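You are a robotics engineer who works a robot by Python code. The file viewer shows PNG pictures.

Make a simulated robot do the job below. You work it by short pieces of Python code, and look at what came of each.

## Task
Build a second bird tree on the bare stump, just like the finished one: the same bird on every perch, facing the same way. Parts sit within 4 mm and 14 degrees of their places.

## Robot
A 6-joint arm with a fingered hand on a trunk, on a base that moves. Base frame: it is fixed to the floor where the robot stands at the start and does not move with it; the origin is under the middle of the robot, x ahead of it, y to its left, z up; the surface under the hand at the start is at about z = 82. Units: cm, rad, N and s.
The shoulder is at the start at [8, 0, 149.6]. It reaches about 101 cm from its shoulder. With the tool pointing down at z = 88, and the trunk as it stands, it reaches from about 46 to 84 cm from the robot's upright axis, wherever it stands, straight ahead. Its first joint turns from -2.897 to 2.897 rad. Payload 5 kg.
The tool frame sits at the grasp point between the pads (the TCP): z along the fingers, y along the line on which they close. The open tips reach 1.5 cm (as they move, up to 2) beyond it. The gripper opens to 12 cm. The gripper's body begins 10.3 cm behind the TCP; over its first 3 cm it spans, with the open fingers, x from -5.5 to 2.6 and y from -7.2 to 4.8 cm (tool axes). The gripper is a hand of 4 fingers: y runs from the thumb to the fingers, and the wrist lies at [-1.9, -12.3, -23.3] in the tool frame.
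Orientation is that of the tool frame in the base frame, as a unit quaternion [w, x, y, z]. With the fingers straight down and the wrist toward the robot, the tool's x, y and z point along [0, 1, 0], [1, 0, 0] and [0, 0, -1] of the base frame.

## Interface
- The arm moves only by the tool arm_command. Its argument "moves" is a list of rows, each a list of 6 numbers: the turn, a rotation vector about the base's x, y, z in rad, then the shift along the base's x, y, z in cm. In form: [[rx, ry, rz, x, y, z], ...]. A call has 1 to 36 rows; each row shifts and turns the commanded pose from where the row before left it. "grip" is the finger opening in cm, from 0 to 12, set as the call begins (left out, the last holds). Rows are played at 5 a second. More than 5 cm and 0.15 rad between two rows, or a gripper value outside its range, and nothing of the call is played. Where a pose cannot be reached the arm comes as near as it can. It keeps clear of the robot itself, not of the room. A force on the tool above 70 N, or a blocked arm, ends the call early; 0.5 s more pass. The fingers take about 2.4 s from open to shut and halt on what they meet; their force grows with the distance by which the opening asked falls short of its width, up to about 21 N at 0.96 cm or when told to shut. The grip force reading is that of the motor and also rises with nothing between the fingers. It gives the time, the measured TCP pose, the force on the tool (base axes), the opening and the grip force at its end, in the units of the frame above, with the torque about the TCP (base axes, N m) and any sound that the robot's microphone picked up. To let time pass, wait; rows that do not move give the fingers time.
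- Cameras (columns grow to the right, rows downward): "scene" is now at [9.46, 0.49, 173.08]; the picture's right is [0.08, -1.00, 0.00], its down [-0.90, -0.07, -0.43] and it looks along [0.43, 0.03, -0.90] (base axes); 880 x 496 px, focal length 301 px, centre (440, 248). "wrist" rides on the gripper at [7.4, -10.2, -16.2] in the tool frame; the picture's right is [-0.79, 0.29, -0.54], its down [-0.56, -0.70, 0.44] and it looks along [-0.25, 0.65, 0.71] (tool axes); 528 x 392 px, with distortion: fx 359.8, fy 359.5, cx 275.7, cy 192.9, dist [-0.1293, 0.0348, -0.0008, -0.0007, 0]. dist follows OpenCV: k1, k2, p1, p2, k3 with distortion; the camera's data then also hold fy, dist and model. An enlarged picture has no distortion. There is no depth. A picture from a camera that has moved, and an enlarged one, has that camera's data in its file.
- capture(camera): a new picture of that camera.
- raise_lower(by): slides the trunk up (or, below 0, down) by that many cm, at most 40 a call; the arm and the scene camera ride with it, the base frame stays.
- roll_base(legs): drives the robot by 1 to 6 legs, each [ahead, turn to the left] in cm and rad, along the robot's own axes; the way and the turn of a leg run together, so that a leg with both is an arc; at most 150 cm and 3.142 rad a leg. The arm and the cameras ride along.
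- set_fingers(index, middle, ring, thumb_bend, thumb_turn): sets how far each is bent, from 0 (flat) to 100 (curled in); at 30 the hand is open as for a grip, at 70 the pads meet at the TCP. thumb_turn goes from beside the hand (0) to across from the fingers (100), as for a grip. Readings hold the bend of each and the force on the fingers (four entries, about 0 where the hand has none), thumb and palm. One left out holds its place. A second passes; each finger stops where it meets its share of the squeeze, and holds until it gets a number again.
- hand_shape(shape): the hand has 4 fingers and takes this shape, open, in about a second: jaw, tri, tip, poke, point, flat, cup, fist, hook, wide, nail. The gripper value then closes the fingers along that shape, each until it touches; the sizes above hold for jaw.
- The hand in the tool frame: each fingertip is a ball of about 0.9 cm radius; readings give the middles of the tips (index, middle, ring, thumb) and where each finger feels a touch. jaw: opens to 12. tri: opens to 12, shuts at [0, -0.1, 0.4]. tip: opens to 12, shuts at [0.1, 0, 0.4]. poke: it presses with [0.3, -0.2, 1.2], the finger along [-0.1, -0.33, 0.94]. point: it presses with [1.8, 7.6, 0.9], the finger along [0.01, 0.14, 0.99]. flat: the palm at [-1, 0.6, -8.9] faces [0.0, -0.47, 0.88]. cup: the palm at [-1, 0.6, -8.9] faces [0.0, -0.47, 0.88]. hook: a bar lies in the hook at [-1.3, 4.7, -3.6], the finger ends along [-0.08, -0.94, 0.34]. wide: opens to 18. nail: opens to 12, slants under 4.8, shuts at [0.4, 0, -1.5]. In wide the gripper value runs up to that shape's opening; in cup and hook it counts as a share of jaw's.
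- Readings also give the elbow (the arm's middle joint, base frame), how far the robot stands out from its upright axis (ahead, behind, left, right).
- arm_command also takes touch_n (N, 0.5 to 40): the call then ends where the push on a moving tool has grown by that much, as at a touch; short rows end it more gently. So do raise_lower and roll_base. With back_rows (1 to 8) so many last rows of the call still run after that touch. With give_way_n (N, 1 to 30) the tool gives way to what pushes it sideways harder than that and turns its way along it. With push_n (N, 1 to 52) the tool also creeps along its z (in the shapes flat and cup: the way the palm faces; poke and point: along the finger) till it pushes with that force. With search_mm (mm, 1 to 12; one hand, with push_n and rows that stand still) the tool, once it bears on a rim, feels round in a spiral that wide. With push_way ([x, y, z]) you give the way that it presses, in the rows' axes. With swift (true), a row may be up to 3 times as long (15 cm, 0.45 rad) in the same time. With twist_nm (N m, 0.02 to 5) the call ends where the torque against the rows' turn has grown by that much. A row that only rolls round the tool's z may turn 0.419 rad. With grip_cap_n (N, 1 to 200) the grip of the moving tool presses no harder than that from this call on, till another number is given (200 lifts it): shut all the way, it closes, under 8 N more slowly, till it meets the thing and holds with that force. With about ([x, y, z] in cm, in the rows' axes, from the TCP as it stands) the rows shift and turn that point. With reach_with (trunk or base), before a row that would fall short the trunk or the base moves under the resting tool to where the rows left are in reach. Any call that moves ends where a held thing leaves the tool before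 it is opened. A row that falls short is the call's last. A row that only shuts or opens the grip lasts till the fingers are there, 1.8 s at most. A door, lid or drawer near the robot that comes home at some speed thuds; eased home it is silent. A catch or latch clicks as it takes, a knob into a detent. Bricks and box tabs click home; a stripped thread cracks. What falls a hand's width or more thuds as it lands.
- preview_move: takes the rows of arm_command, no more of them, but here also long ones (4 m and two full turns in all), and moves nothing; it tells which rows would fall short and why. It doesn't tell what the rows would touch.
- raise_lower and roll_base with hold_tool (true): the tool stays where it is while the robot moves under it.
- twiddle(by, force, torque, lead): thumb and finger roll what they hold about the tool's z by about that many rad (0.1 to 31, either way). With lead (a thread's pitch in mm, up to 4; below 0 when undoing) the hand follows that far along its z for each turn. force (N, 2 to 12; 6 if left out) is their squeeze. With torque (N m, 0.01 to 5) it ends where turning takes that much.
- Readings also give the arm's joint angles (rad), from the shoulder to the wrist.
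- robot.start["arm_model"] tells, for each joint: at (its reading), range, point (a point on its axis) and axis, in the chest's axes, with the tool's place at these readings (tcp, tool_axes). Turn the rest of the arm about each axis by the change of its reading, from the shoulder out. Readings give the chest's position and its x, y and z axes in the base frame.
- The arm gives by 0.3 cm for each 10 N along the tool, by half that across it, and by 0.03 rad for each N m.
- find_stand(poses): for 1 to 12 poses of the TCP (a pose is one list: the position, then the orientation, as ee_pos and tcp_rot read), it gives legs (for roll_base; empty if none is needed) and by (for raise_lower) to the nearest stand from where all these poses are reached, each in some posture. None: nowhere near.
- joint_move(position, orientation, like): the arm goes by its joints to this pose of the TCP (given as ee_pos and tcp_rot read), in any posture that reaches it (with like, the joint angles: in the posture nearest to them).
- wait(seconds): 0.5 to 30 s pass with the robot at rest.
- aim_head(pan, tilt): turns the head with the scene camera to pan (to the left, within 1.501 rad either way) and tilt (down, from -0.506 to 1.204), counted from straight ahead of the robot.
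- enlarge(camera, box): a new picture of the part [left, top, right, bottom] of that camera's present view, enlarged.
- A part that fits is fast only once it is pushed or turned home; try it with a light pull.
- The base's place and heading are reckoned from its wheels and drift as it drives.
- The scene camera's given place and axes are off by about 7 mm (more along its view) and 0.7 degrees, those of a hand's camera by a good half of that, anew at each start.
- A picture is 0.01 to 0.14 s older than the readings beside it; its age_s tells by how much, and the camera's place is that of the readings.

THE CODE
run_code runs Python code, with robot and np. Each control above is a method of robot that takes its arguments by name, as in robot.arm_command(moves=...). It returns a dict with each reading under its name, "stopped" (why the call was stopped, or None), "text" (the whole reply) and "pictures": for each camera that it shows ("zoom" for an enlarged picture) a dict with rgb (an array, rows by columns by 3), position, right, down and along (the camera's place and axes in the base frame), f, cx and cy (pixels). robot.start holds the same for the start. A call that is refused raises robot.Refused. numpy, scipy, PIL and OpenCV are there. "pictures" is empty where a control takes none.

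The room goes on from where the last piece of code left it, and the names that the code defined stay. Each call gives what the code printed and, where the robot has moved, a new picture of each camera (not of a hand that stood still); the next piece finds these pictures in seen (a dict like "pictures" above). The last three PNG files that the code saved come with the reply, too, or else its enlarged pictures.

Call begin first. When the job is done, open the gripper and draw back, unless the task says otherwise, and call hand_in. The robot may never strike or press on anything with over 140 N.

Request:
begin()

```text
The code runs in /workdir/runs/start0.
t: 0.0
ee_pos: [71.34, -3.41, 112.45]
tcp_rot: [-0.001, 0.708, 0.706, 0.0]
contact_force: [-0.5, 0.4, -0.3]
torque: [-0.03, -0.01, -0.01]
opening: 11.95
grasp_force: 0.1
shape: jaw
bend: [30.0, 30.0, 30.0, 30.0, 97.0]
finger forces: [0.0, 0.1, 0.0, 0.0, 0.0, 0.0]
fingertips: [[0.8, 6.77, 0.34], [-1.37, 6.9, 0.49], [-3.59, 6.9, 0.04], [-0.05, -6.88, 0.22]]
joint angles: [0.106, 0.515, 0.0, 1.784, 0.065, -1.655, -0.08]
elbow: [31.3, -2.56, 116.2]
trunk travel left (down, up): [-77.5, 6.5]
robot x, y, heading: [-0.38, 0.01, 0.002]
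stands out: [80.6, 29.6, 33.8, 33.8]
chest position: [-0.03, -0.02, 149.6]
chest axes: [[1.0, 0.0, -0.0001], [0.0, 1.0, 0.0], [0.0001, 0.0, 1.0]]
head pan, tilt: [0.075, 1.129]
at 0 s; pictures: scene, wrist
```

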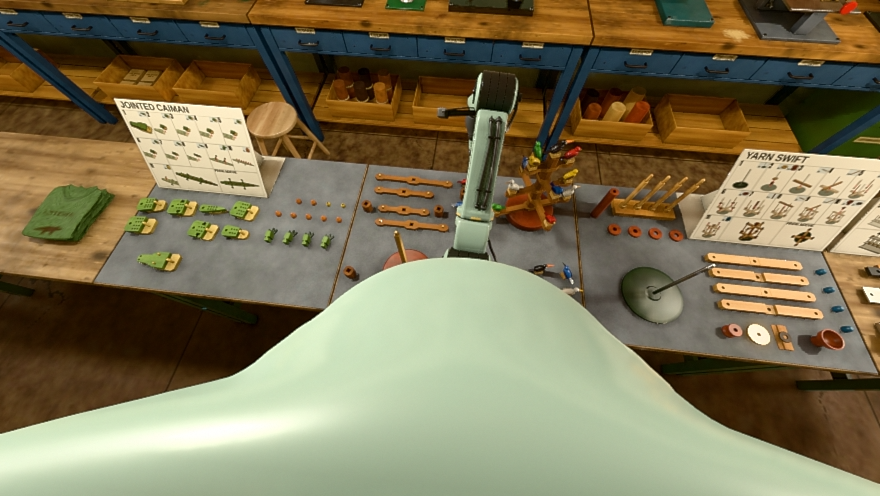

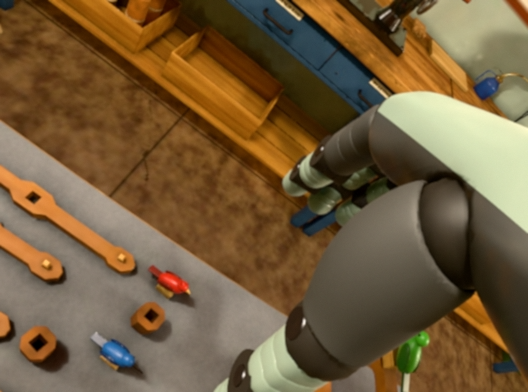

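```python
from PIL import Image
import json
print({k:(v if k!='pictures' else None) for k,v in robot.start.items()})
def sv(p,name):
    Image.fromarray(p['rgb']).save(name)
r=robot.enlarge(camera='scene',box=[480,125,620,245]); sv(r['pictures']['zoom'],'a.png')
r=robot.enlarge(camera='scene',box=[330,155,500,295]); sv(r['pictures']['zoom'],'b.png')
r=robot.enlarge(camera='scene',box=[490,225,610,315]); sv(r['pictures']['zoom'],'c.png')
print({k:(v if k!='rgb' else v.shape) for k,v in r['pictures']['zoom'].items()})
```

```text
{'stopped': None, 'text': 't: 0.0\nee_pos: [71.34, -3.41, 112.45]\ntcp_rot: [-0.001, 0.708, 0.706, 0.0]\ncontact_force: [-0.5, 0.4, -0.3]\ntorque: [-0.03, -0.01, -0.01]\nopening: 11.95\ngrasp_force: 0.1\nshape: jaw\nbend: [30.0, 30.0, 30.0, 30.0, 97.0]\nfinger forces: [0.0, 0.1, 0.0, 0.0, 0.0, 0.0]\nfingertips: [[0.8, 6.77, 0.34], [-1.37, 6.9, 0.49], [-3.59, 6.9, 0.04], [-0.05, -6.88, 0.22]]\njoint angles: [0.106, 0.515, 0.0, 1.784, 0.065, -1.655, -0.08]\nelbow: [31.3, -2.56, 116.2]\ntrunk travel left (down, up): [-77.5, 6.5]\nrobot x, y, heading: [-0.38, 0.01, 0.002]\nstands out: [80.6, 29.6, 33.8, 33.8]\nchest position: [-0.03, -0.02, 149.6]\nchest axes: [[1.0, 0.0, -0.0001], [0.0, 1.0, 0.0], [0.0001, 0.0, 1.0]]\nhead pan, tilt: [0.075, 1.129]', 't': 0.0, 'ee_pos': [71.34, -3.41, 112.45], 'tcp_rot': [-0.001, 0.708, 0.706, 0.0], 'contact_force': [-0.5, 0.4, -0.3], 'torque': [-0.03, -0.01, -0.01], 'opening': 11.95, 'grasp_force': 0.1, 'shape': 'jaw', 'bend': [30.0, 30.0, 30.0, 30.0, 97.0], 'finger forces': [0.0, 0.1, 0.0, 0.0, 0.0, 0.0], 'fingertips': [[0.8, 6.77, 0.34], [-1.37, 6.9, 0.49], [-3.59, 6.9, 0.04], [-0.05, -6.88, 0.22]], 'joint angles': [0.106, 0.515, 0.0, 1.784, 0.065, -1.655, -0.08], 'elbow': [31.3, -2.56, 116.2], 'trunk travel left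 (down, up)': [-77.5, 6.5], 'robot x, y, heading': [-0.38, 0.01, 0.002], 'stands out': [80.6, 29.6, 33.8, 33.8], 'chest position': [-0.03, -0.02, 149.6], 'chest axes': [[1.0, 0.0, -0.0001], [0.0, 1.0, 0.0], [0.0001, 0.0, 1.0]], 'head pan, tilt': [0.075, 1.129], 'pictures': None, 'arm_model': {'at': [0.10612, 0.51435, 0.0, 1.78355, 0.06388, -1.65475, -0.07941], 'range': [[-2.86234, 2.86234], [-1.15192, 2.16421], [0.0, 0.0], [0.03491, 2.56563], [-2.86234, 2.86234], [-2.00713, 2.00713], [-3.00197, 3.00197]], 'point': [[7.98, 0.0, 10.51], [7.98, 0.0, 0.01], [13.96, -0.63, -10.62], [31.26, -2.47, -33.53], [41.89, -3.61, -29.19], [59.06, -5.43, -13.82], [63.27, -5.44, -19.41]], 'axis': [[0.0001, 0.0, -1.0], [-0.1059, -0.9944, 0.0], [0.0, 0.0, 0.0], [-0.1059, -0.9944, 0.0], [0.7428, -0.0791, 0.6648], [-0.0635, -0.9968, -0.0477], [0.6019, -0.0001, -0.7985]], 'slides': [False, False, False, False, False, False, False], 'tcp': [71.36, -3.49, -37.12], 'tool_axes': [[0.0001, 1.0, -0.0001], [1.0, -0.0001, 0.0001], [0.0001, -0.0001, -1.0]]}}
{'position': array([  9.46,   0.49, 173.08]), 'right': array([ 0.0751, -0.9972,  0.    ]), 'down': array([-0.9014, -0.0679, -0.4276]), 'along': array([ 0.4264,  0.0321, -0.9039]), 'f': 1658.3, 'cx': -166.2, 'cy': 126.8, 'age_s': 0.022, 'rgb': (496, 880, 3)}
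at 0 s; pictures: a.png, b.png, c.png
```

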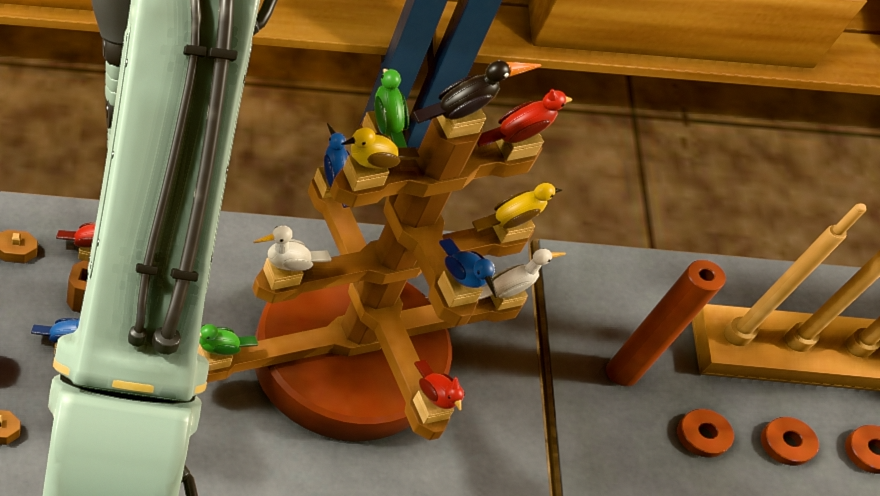

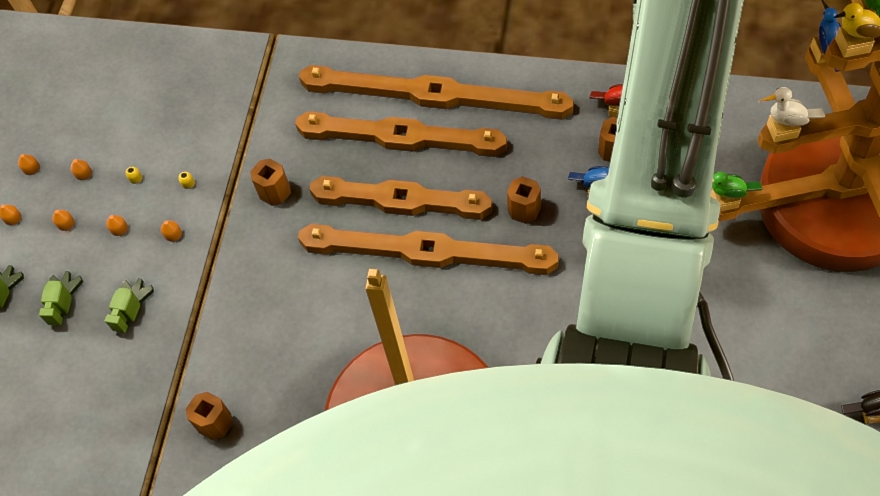

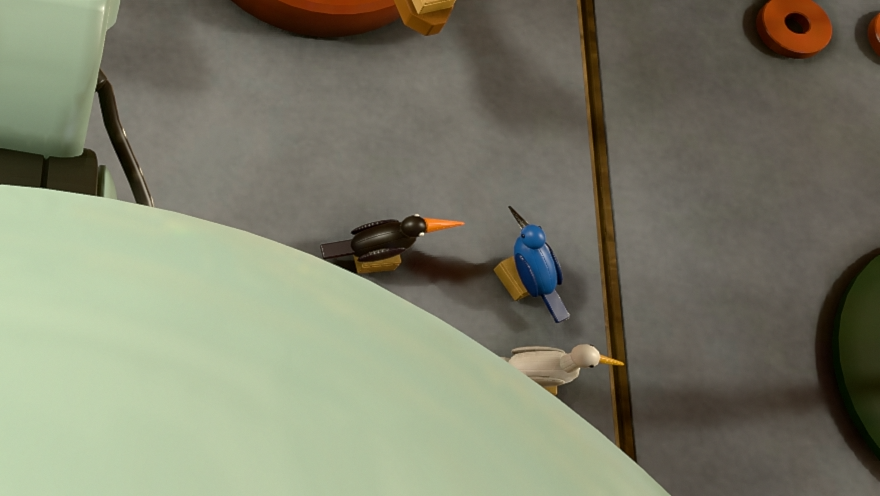

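```python
import cv2, time
from scipy.spatial.transform import Rotation as Rot
np.set_printoptions(precision=2,suppress=True,linewidth=160)
ST=dict(robot.start)
def upd(r):
    global ST
    if 'ee_pos' in r: ST=r
    return r
def q2R(q): return Rot.from_quat([q[1],q[2],q[3],q[0]]).as_matrix()
def R2q(R):
    q=Rot.from_matrix(R).as_quat(); return [float(q[3]),float(q[0]),float(q[1]),float(q[2])]
def Rz(a): return Rot.from_rotvec([0,0,np.radians(a)]).as_matrix()
def Rx(a): return Rot.from_rotvec([np.radians(a),0,0]).as_matrix()
def Ry(a): return Rot.from_rotvec([0,np.radians(a),0]).as_matrix()
R0=np.array([[0,1,0],[1,0,0],[0,0,-1.]])
def pose(): return np.array(ST['ee_pos']),q2R(ST['tcp_rot'])
def ray(p,u,v):
    if p.get('dist') is not None:
        K=np.array([[p['f'],0,p['cx']],[0,p.get('fy',p['f']),p['cy']],[0,0,1]])
        x,y=cv2.undistortPoints(np.array([[[u,v]]],float),K,np.array(p['dist'],float))[0,0]
    else: x,y=(u-p['cx'])/p['f'],(v-p['cy'])/p['f']
    d=np.array(p['along'])+x*np.array(p['right'])+y*np.array(p['down'])
    return np.array(p['position']),d/np.linalg.norm(d)
def bp(p,u,v,z):
    o,d=ray(p,u,v); return o+d*(z-o[2])/d[2]
def proj(p,X):
    X=np.atleast_2d(np.array(X,float))-np.array(p['position'])
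    c=np.stack([X@np.array(p['right']),X@np.array(p['down']),X@np.array(p['along'])],1)
    if p.get('dist') is not None:
        K=np.array([[p['f'],0,p['cx']],[0,p.get('fy',p['f']),p['cy']],[0,0,1]])
        return cv2.projectPoints(c,np.zeros(3),np.zeros(3),K,np.array(p['dist'],float))[0][:,0]
    return np.stack([p['cx']+p['f']*c[:,0]/c[:,2],p['cy']+p['f']*c[:,1]/c[:,2]],1)
def tri(obs):
    A=np.zeros((3,3));b=np.zeros(3);L=[]
    for p,u,v in obs:
        o,d=ray(p,u,v);M=np.eye(3)-np.outer(d,d);A+=M;b+=M@o;L.append((o,M))
    X=np.linalg.solve(A,b)
    return X,[round(float(np.linalg.norm(M@(X-o))),3) for o,M in L]
def rows_to(p0,Ra,p1,Rb,step=3.0,astep=0.12):
    dp=np.array(p1,float)-p0; rv=Rot.from_matrix(Rb@Ra.T).as_rotvec()
    n=int(max(1,np.ceil(np.linalg.norm(dp)/step),np.ceil(np.linalg.norm(rv)/astep)))
    return [list(map(float,np.r_[rv/n,dp/n]))]*n
def brief(r):
    R=q2R(r['tcp_rot'])
    print('t',r['t'],'pos',r['ee_pos'],'rv',np.degrees(Rot.from_matrix(R@R0.T).as_rotvec()),'F',r.get('contact_force'),'open',r.get('opening'),'gf',r.get('grasp_force'),'stop',r.get('stopped'))
p,R=pose()
print(robot.preview_move(moves=[[0,0,0,0,0,12]])['text'])
print(robot.preview_move(moves=[[0,0,0,0,0,12],[0,0,0.9,-30,55,0]])['text'])
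S0=robot.start['pictures']['scene']
for uv in [(400,262),(528,213),(380,177),(449,184),(351,275),(540,270),(572,291),(340,292),(583,320)]:
    print(uv,bp(S0,*uv,82))
print({k:(v if k!='rgb' else v.shape) for k,v in robot.start['pictures']['wrist'].items()})
```

```text
every row is in reach
fingertips at the last pose, as now bent (base frame): [[78.2, -2.7, 124.0], [78.3, -4.9, 123.9], [78.3, -7.1, 124.4], [64.5, -3.5, 124.2]]
would fall short: row 2 (row 2: joint 5 at its end (1 is at the shoulder); short by 52.9 cm and 0.768 rad; another posture of the arm reaches the last pose; with reach_with the robot looks for a place from which the rows are in reach)
fingertips at the last pose, as now bent (base frame): [[45.0, 57.3, 124.0], [46.8, 56.0, 123.9], [48.5, 54.7, 124.4], [37.1, 46.1, 124.2]]
(400, 262) [46.38 16.41 82.  ]
(528, 213) [ 68.45 -26.34  82.  ]
(380, 177) [80.25 28.5  82.  ]
(449, 184) [78.96  2.36 82.  ]
(351, 275) [40.71 31.51 82.  ]
(540, 270) [ 47.   -29.14  82.  ]
(572, 291) [ 40.66 -38.68  82.  ]
(340, 292) [34.87 33.81 82.  ]
(583, 320) [ 31.76 -40.97  82.  ]
{'position': array([ 61.3 ,   3.85, 128.53]), 'right': array([ 0.29, -0.79,  0.54]), 'down': array([-0.7 , -0.56, -0.44]), 'along': array([ 0.65, -0.25, -0.71]), 'f': 359.8, 'cx': 275.7, 'cy': 192.9, 'fy': 359.5, 'dist': array([-0.13,  0.03, -0.  , -0.  ,  0.  ]), 'model': 'radial', 'age_s': 0.053, 'rgb': (392, 528, 3)}
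at 0 s; pictures: scene, wrist
```

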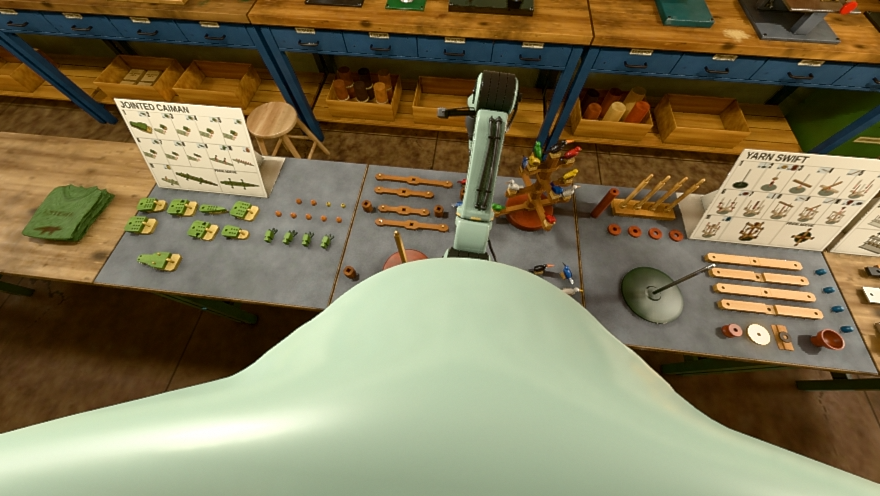

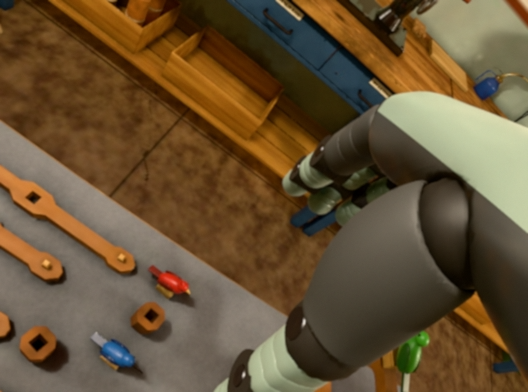

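```python
CMD=[np.array(ST['ee_pos']),q2R(ST['tcp_rot'])]
CMD[1]=R0.copy()
def play(rows,**kw):
    out=None
    for i in range(0,len(rows),36):
        out=upd(robot.arm_command(moves=rows[i:i+36],**kw))
        if out['stopped']: break
    return out
def path_rows(poses,step=3.0,astep=0.12,start=None):
    p,R=pose() if start is None else start
    rows=[]
    for p1,R1 in poses:
        rows+=rows_to(p,R,p1,R1,step,astep); p,R=np.array(p1,float),R1
    return rows
p,R=pose()
p1=p+[0,0,12]
sh=np.array([8,0,0.])
poses=[(p1,R)]+[(sh+Rz(a)@(p1-sh),Rz(a)@R) for a in range(6,67,6)]
rows=path_rows(poses,step=4.5)
print(len(rows),robot.preview_move(moves=rows)['text'])
r=play(rows); print(r['text'])
```

```text
25 every row is in reach
fingertips at the last pose, as now bent (base frame): [[38.9, 62.9, 124.0], [41.0, 62.1, 123.9], [43.0, 61.2, 124.4], [34.1, 50.1, 124.2]]
t: 5.6
ee_pos: [36.8, 56.45, 124.43]
tcp_rot: [0.001, 0.208, 0.978, -0.001]
contact_force: [-0.7, -0.1, 0.0]
torque: [0.02, 0.01, 0.02]
opening: 11.96
grasp_force: 0.2
shape: jaw
bend: [30.0, 30.0, 30.0, 30.0, 97.0]
finger forces: [0.0, 0.0, 0.0, 0.1, 0.0, 0.1]
fingertips: [[0.8, 6.77, 0.34], [-1.37, 6.9, 0.49], [-3.59, 6.9, 0.04], [-0.05, -6.88, 0.22]]
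joint angles: [-1.049, 0.712, 0.0, 1.857, 0.066, -1.925, -0.063]
elbow: [22.54, 25.4, 121.18]
joints allow a turn about the tool's z of: [0.698, -0.873]
trunk travel left (down, up): [-77.5, 6.5]
robot x, y, heading: [-0.38, 0.01, 0.002]
stands out: [44.6, 29.6, 64.7, 33.8]
chest position: [0.01, -0.01, 149.6]
chest axes: [[1.0, 0.0, -0.0004], [0.0, 1.0, -0.0001], [0.0004, 0.0001, 1.0]]
head pan, tilt: [0.075, 1.129]
at 6 s; pictures: scene, wrist
```

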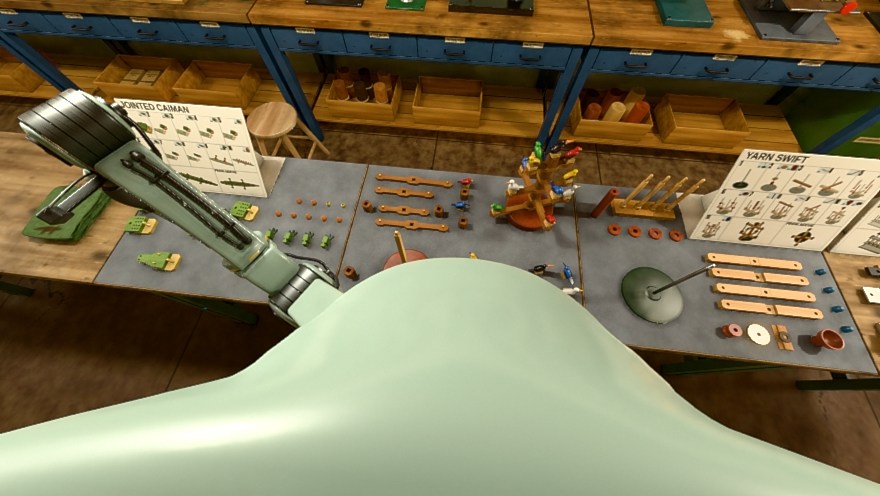

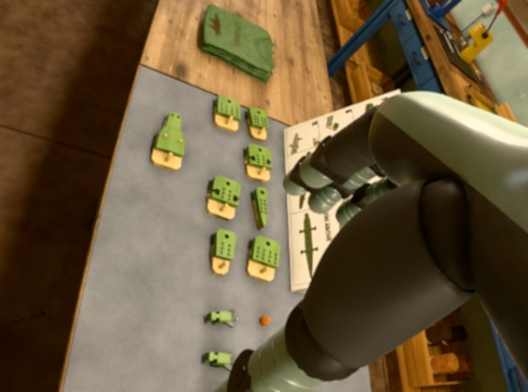

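```python
V={}
def zoom(cam,box,name=None):
    p=robot.enlarge(camera=cam,box=[float(b) for b in box])['pictures']['zoom']
    if name: V[name]=p; sv(p,name+'.png')
    return p
def zat(X,name=None,w=147,cam='scene',p=None):
    if p is None: p=robot.capture(camera=cam)['pictures'][cam]
    u,v=proj(p,X)[0]; H,W=p['rgb'].shape[:2]; h=w*H/W
    u=np.clip(u,w/2,W-w/2); v=np.clip(v,h/2,H-h/2)
    return zoom(cam,[u-w/2,v-h/2,u+w/2,v+h/2],name)
zat([68,-26,98],'A_tree',w=190); zat([70,12,82],'A_bars',w=147)
r=robot.aim_head(pan=1.5,tilt=0.8); sv(r['pictures']['scene'] if 'scene' in r['pictures'] else robot.capture(camera='scene')['pictures']['scene'],'l.png')
r=upd(robot.aim_head(pan=0.0,tilt=1.0))
```

```text
at 10 s; pictures: scene, wrist, A_tree.png, A_bars.png, l.png
```

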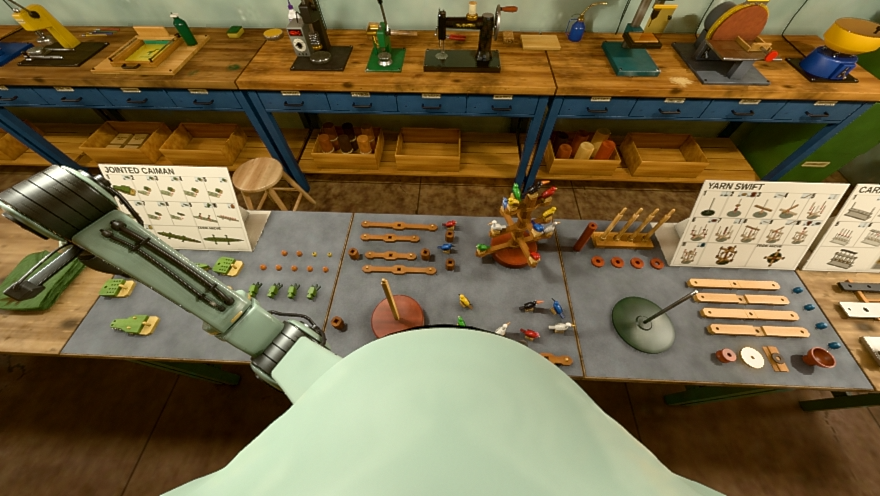

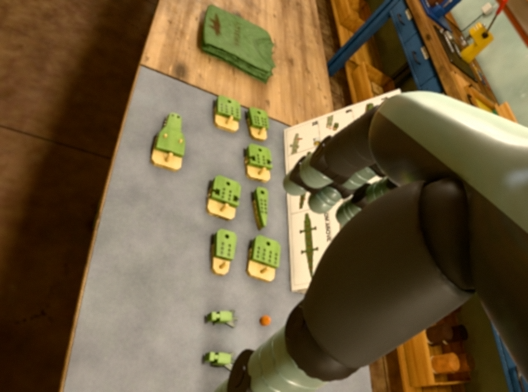

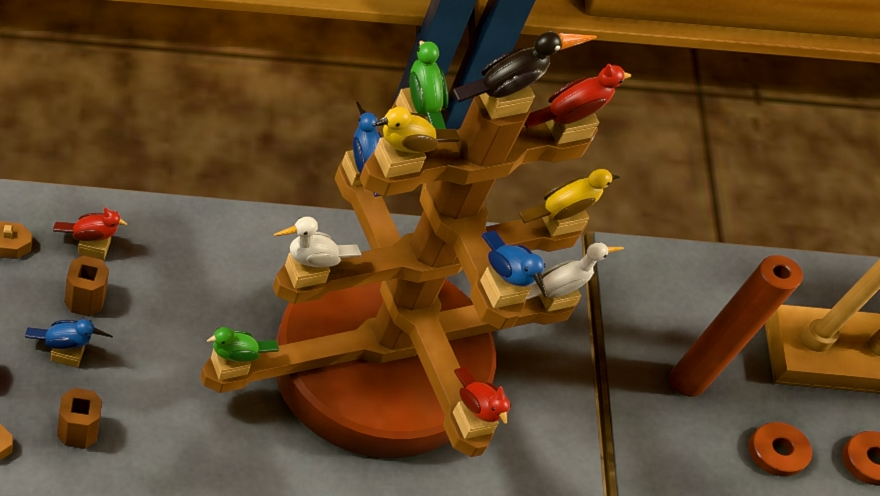

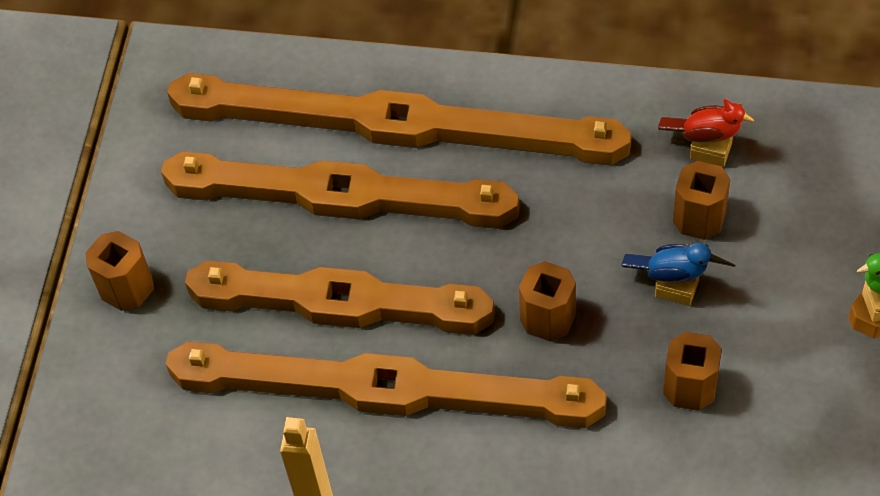

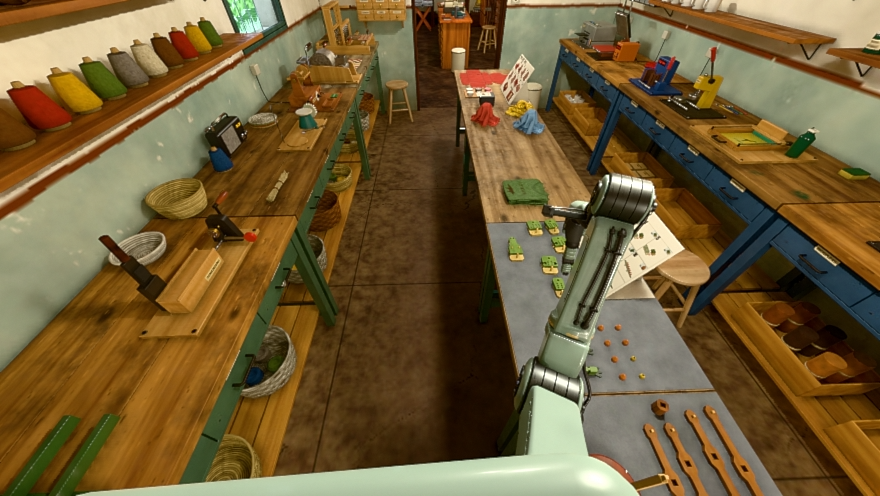

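```python
r=upd(robot.aim_head(pan=1.5,tilt=0.8)); pl=robot.capture(camera='scene')['pictures']['scene']
for uv,z in [((297,217),85),((183,488),85),((330,323),0),((487,223),82),((515,370),82),((372,180),0)]: print(bp(pl,*uv,z))
r=upd(robot.aim_head(pan=0.0,tilt=0.65)); pf=robot.capture(camera='scene')['pictures']['scene']
print(pf['position'])
zat([40,-22,82],'A_birds',w=170,p=pf); zat([42,17,88],'A_stump',w=170,p=pf)
```

```text
[-55.27 121.59  85.  ]
[-56.37  21.96  85.  ]
[-60.98 115.93   0.  ]
[ 33.46 114.44  82.  ]
[29.64 45.04 82.  ]
[-47.94 283.18   0.  ]
[ 12.34   0.04 176.93]
at 14 s; pictures: scene, wrist, A_birds.png, A_stump.png
```

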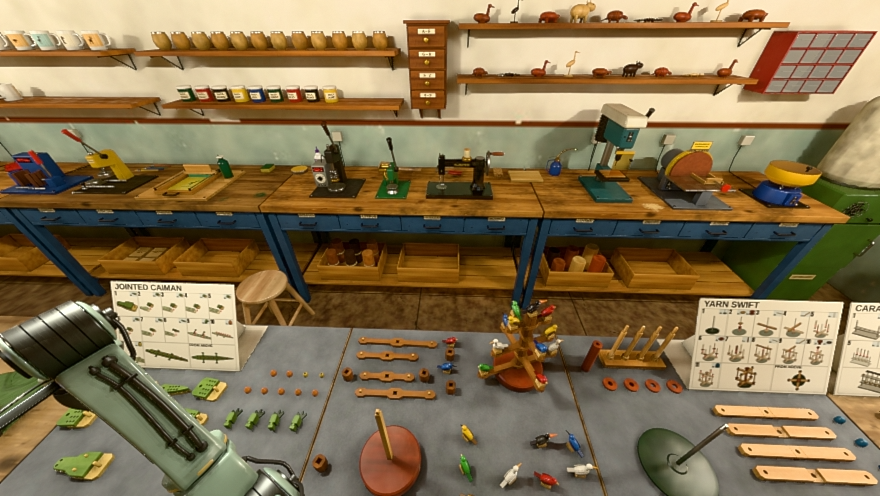

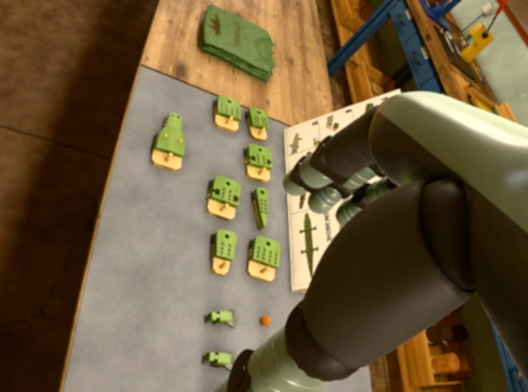

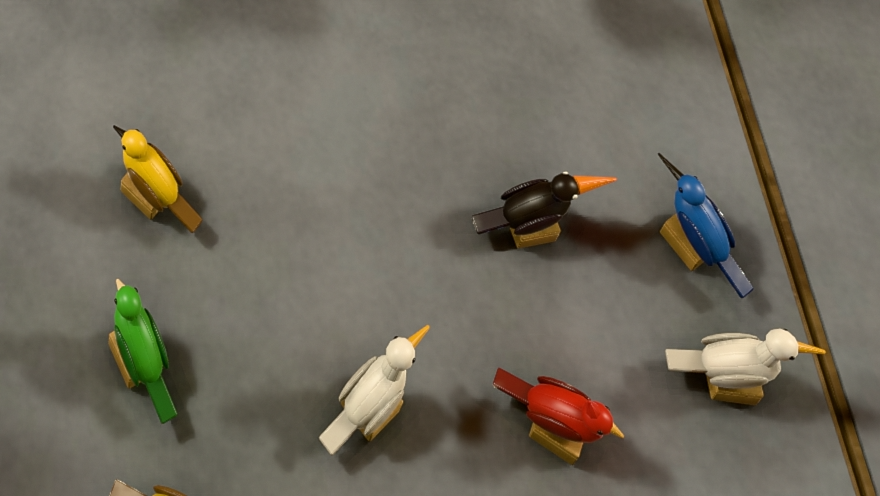

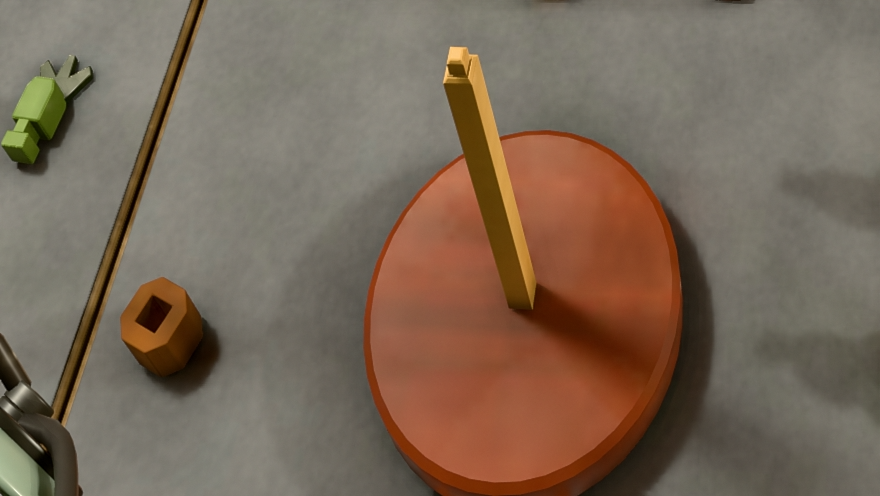

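```python
r=upd(robot.aim_head(pan=0.0,tilt=0.85)); pf=robot.capture(camera='scene')['pictures']['scene']; V['A_full']=pf
zat([68,-26,98],'A_tree2',w=170,p=pf); zat([42,17,88],'A_stump2',w=170,p=pf);zat([70,12,82],'A_bars2',w=147,p=pf); zat([40,-22,82],'A_birds2',w=170,p=pf)
r=upd(robot.roll_base(legs=[[-15,0]])); print(r['text'])
pf=robot.capture(camera='scene')['pictures']['scene']; V['B_full']=pf
zat([68,-26,98],'B_tree',w=160,p=pf); zat([42,17,88],'B_stump',w=170,p=pf); zat([38,-22,82],'B_birds',w=170,p=pf)
```

```text
t: 16.3
ee_pos: [22.22, 56.44, 124.32]
tcp_rot: [0.0, 0.206, 0.978, -0.001]
contact_force: [0.0, -0.4, -0.8]
torque: [0.02, 0.07, 0.06]
opening: 11.96
grasp_force: 0.1
shape: jaw
bend: [30.0, 30.0, 30.0, 30.0, 97.0]
finger forces: [0.0, 0.0, 0.0, 0.0, 0.0, 0.0]
fingertips: [[0.8, 6.77, 0.34], [-1.37, 6.9, 0.49], [-3.59, 6.9, 0.04], [-0.05, -6.88, 0.22]]
joint angles: [-1.047, 0.712, 0.0, 1.857, 0.068, -1.925, -0.061]
elbow: [7.66, 26.03, 121.26]
trunk travel left (down, up): [-77.5, 6.5]
robot x, y, heading: [-15.03, -0.11, 0.001]
stands out: [44.9, 29.6, 64.7, 33.8]
chest position: [-14.63, -0.02, 149.62]
chest axes: [[1.0, 0.0015, -0.0025], [-0.0015, 1.0, -0.0002], [0.0025, 0.0002, 1.0]]
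head pan, tilt: [0.0, 0.848]
at 16 s; pictures: scene, wrist, B_tree.png, B_stump.png, B_birds.png
```

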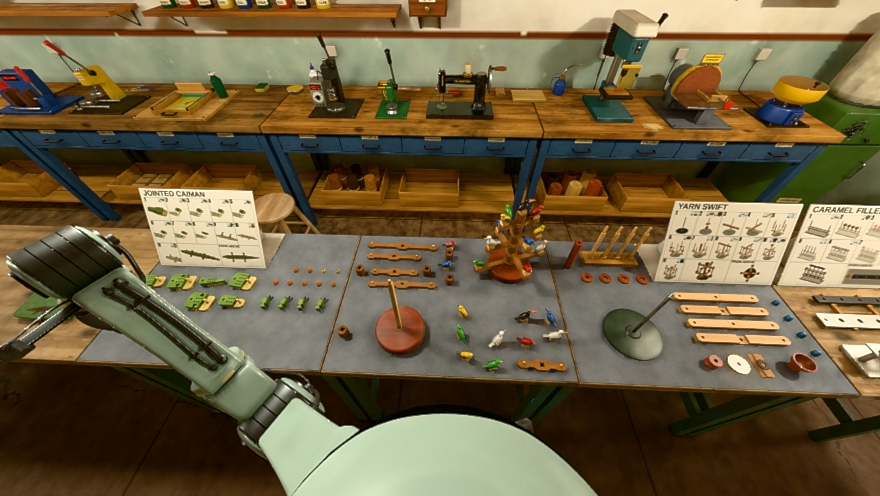

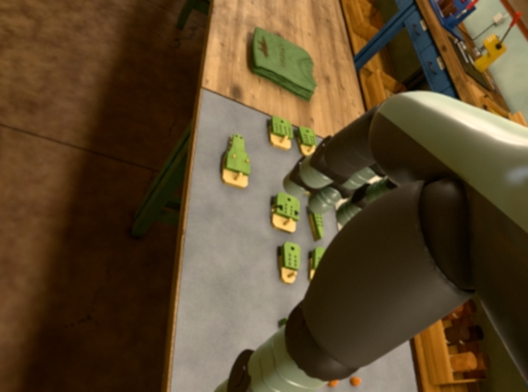

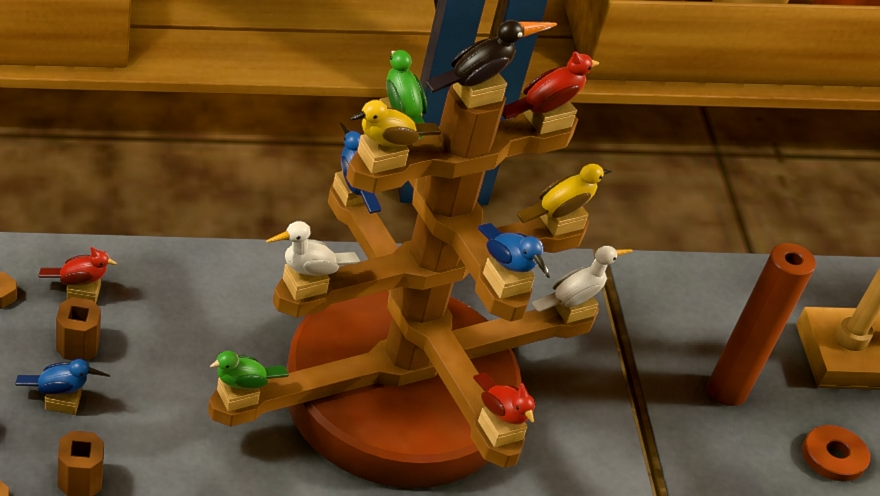

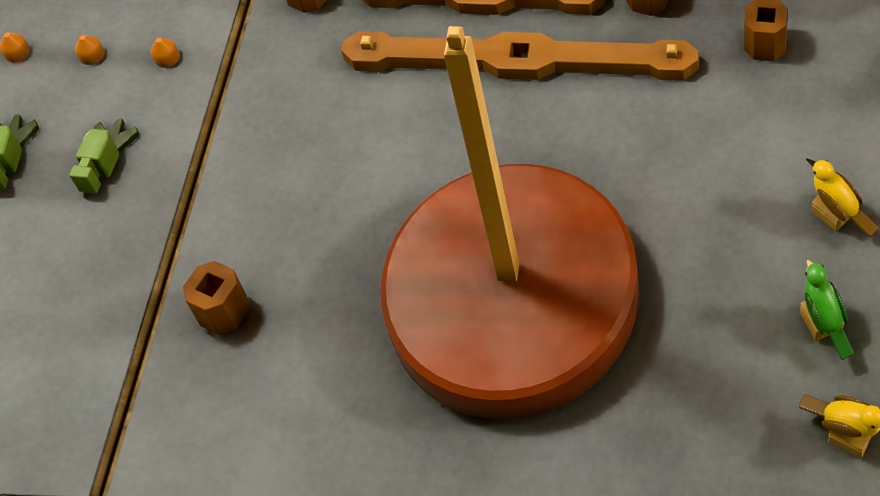

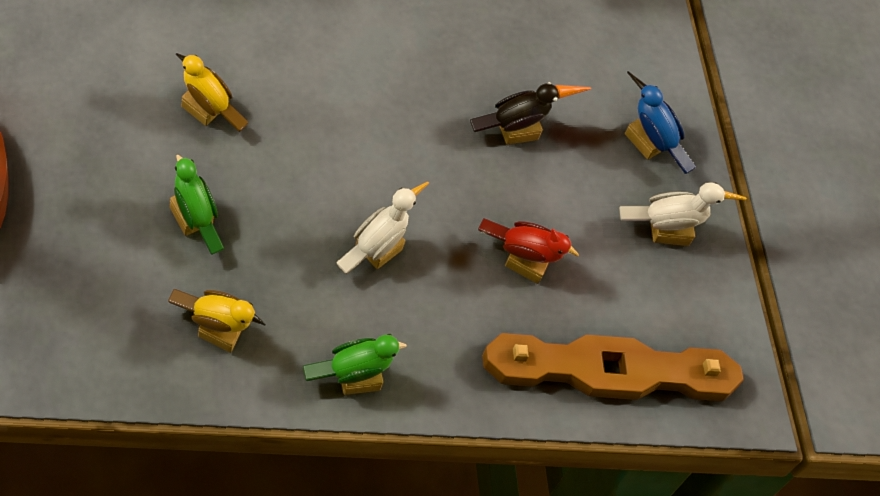

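```python
zat([70,12,82],'B_bars',w=147,p=pf)
r=upd(robot.raise_lower(by=-30)); brief(r)
r=upd(robot.aim_head(pan=0.0,tilt=0.7))
pf=robot.capture(camera='scene')['pictures']['scene']; V['C_full']=pf
zat([38,-22,82],'C_birds',w=220,p=pf);zat([68,-26,98],'C_tree',w=220,p=pf); zat([42,17,92],'C_stump',w=220,p=pf); zat([70,12,82],'C_bars',w=170,p=pf)
```

```text
t 20.2 pos [21.84, 56.44, 94.45] rv [-0.17  0.   66.21] F [-0.3, 0.7, -0.1] open 11.96 gf 0.1 stop None
at 21 s; pictures: scene, wrist, C_tree.png, C_stump.png, C_bars.png
```

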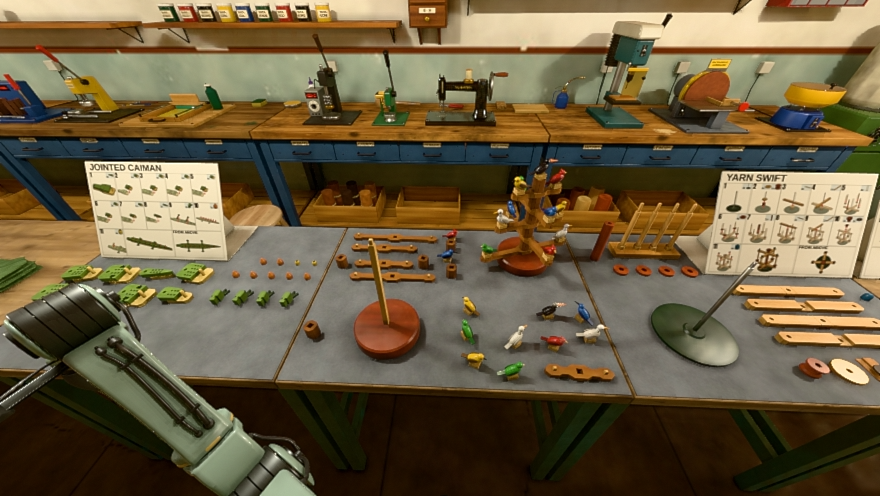

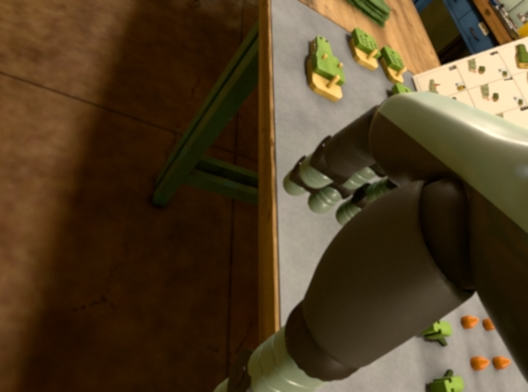

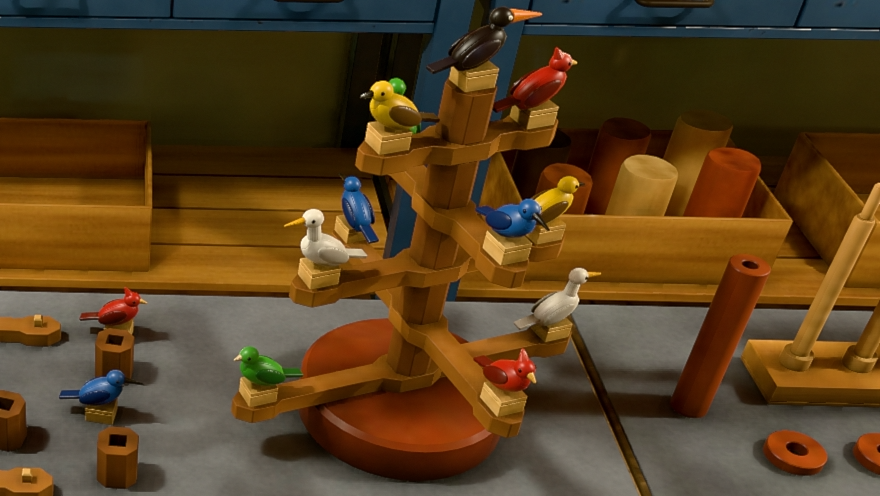

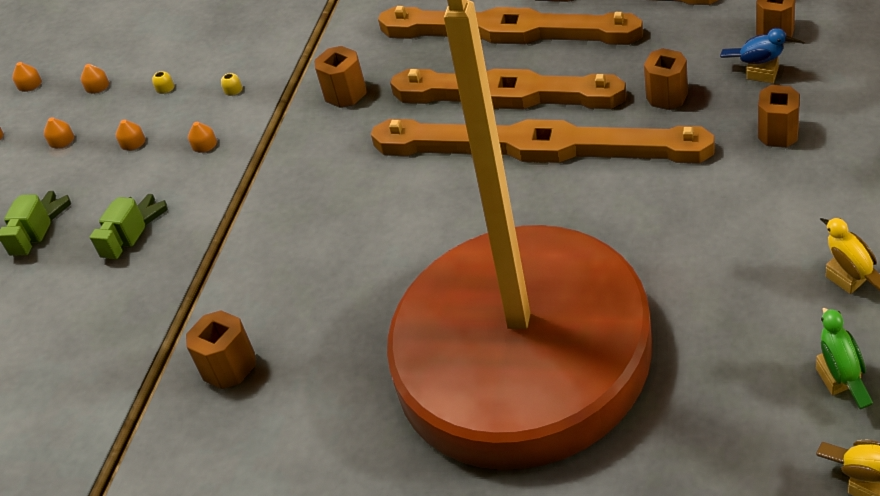

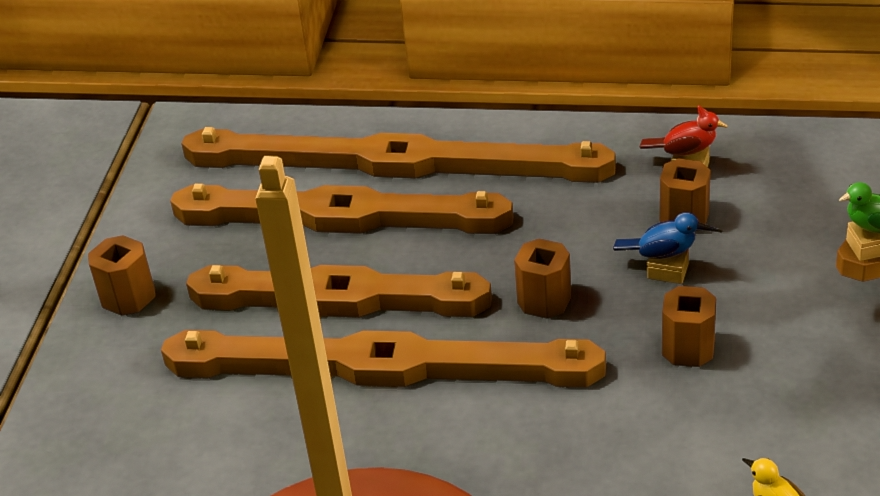

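```python
p,R=pose(); sh=np.array([-14.6+8,0,0.])
poses=[(sh+Rz(a)@(p-sh),Rz(a)@R) for a in range(6,31,6)]
r=play(path_rows(poses,step=4.5)); brief(r); print(r['elbow'])
r=upd(robot.raise_lower(by=-35)); brief(r)
r=upd(robot.aim_head(pan=0.0,tilt=0.25))
pf=robot.capture(camera='scene')['pictures']['scene']; V['D_full']=pf; print(pf['position'])
zat([70,12,82],'D_bars',w=170,p=pf); zat([68,-26,98],'D_tree',w=260,p=pf); zat([42,17,94],'D_stump',w=380,p=pf); zat([38,-22,84],'D_birds',w=350,p=pf)
```

```text
t 23.8 pos [-10.1, 63.22, 94.3] rv [-0.37  0.   95.96] F [0.1, -0.5, 0.1] open 11.96 gf 0.1 stop None
[-7.25, 29.4, 91.59]
t 28.6 pos [-10.32, 63.19, 59.37] rv [-0.18  0.18 96.07] F [0.2, -0.6, 0.1] open 11.96 gf 0.1 stop None
[ -1.79   0.03 116.07]
at 30 s; pictures: scene, wrist, D_tree.png, D_stump.png, D_birds.png
```

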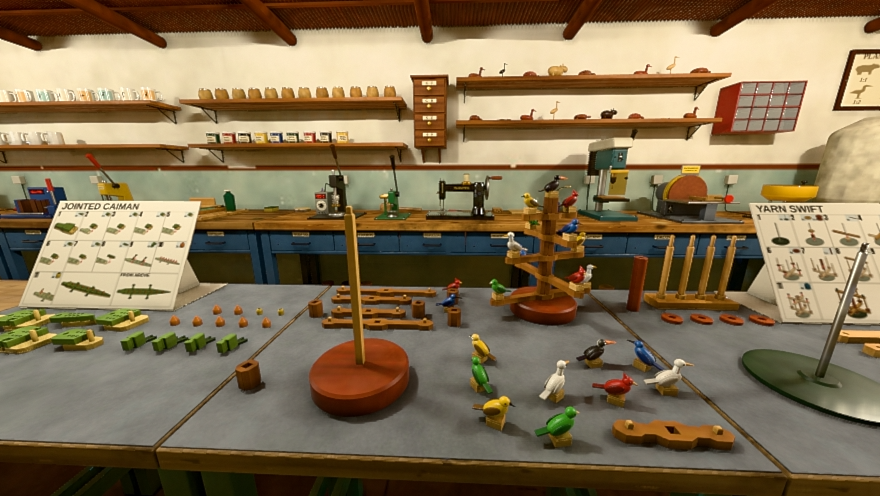

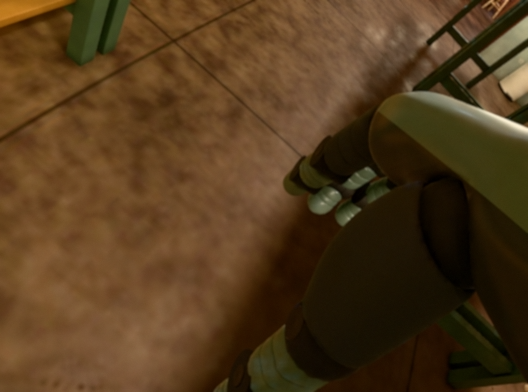

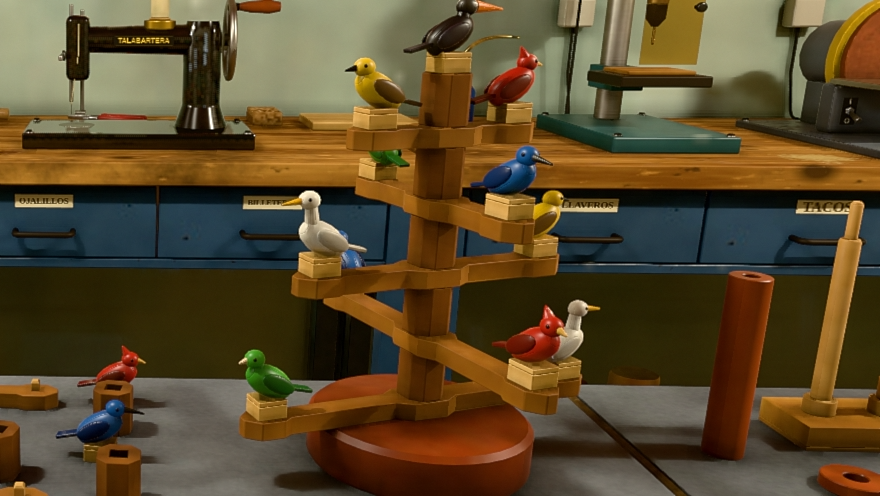

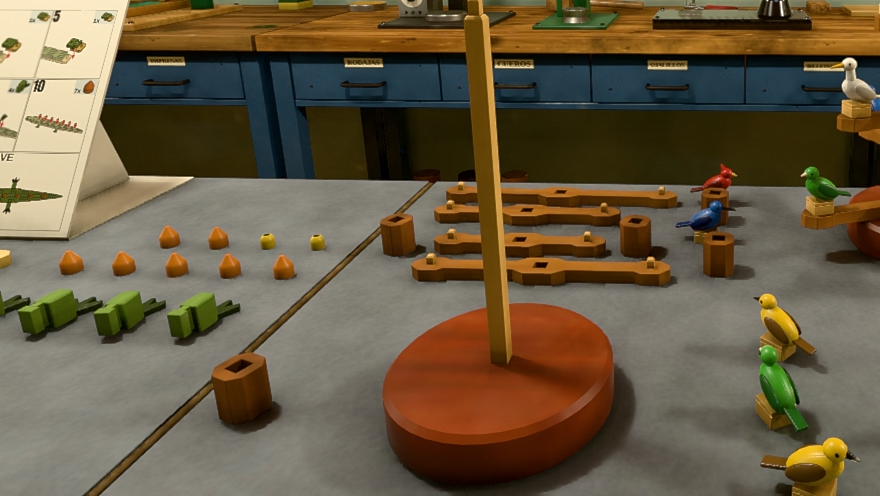

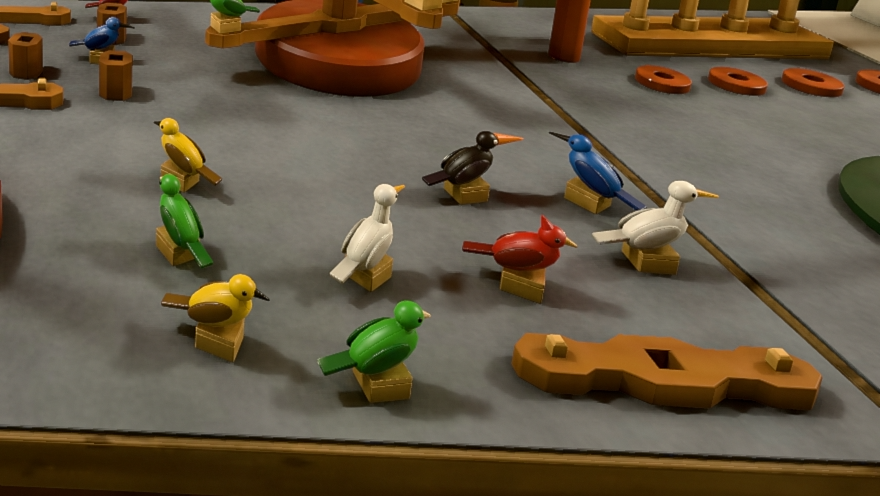

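```python
zoom('scene',[310,195,400,246],'D_post'); zoom('scene',[470,385,600,458],'D_bird'); zoom('scene',[605,395,745,474],'D_bar5')
```

```text
at 30 s; pictures: D_post.png, D_bird.png, D_bar5.png
```

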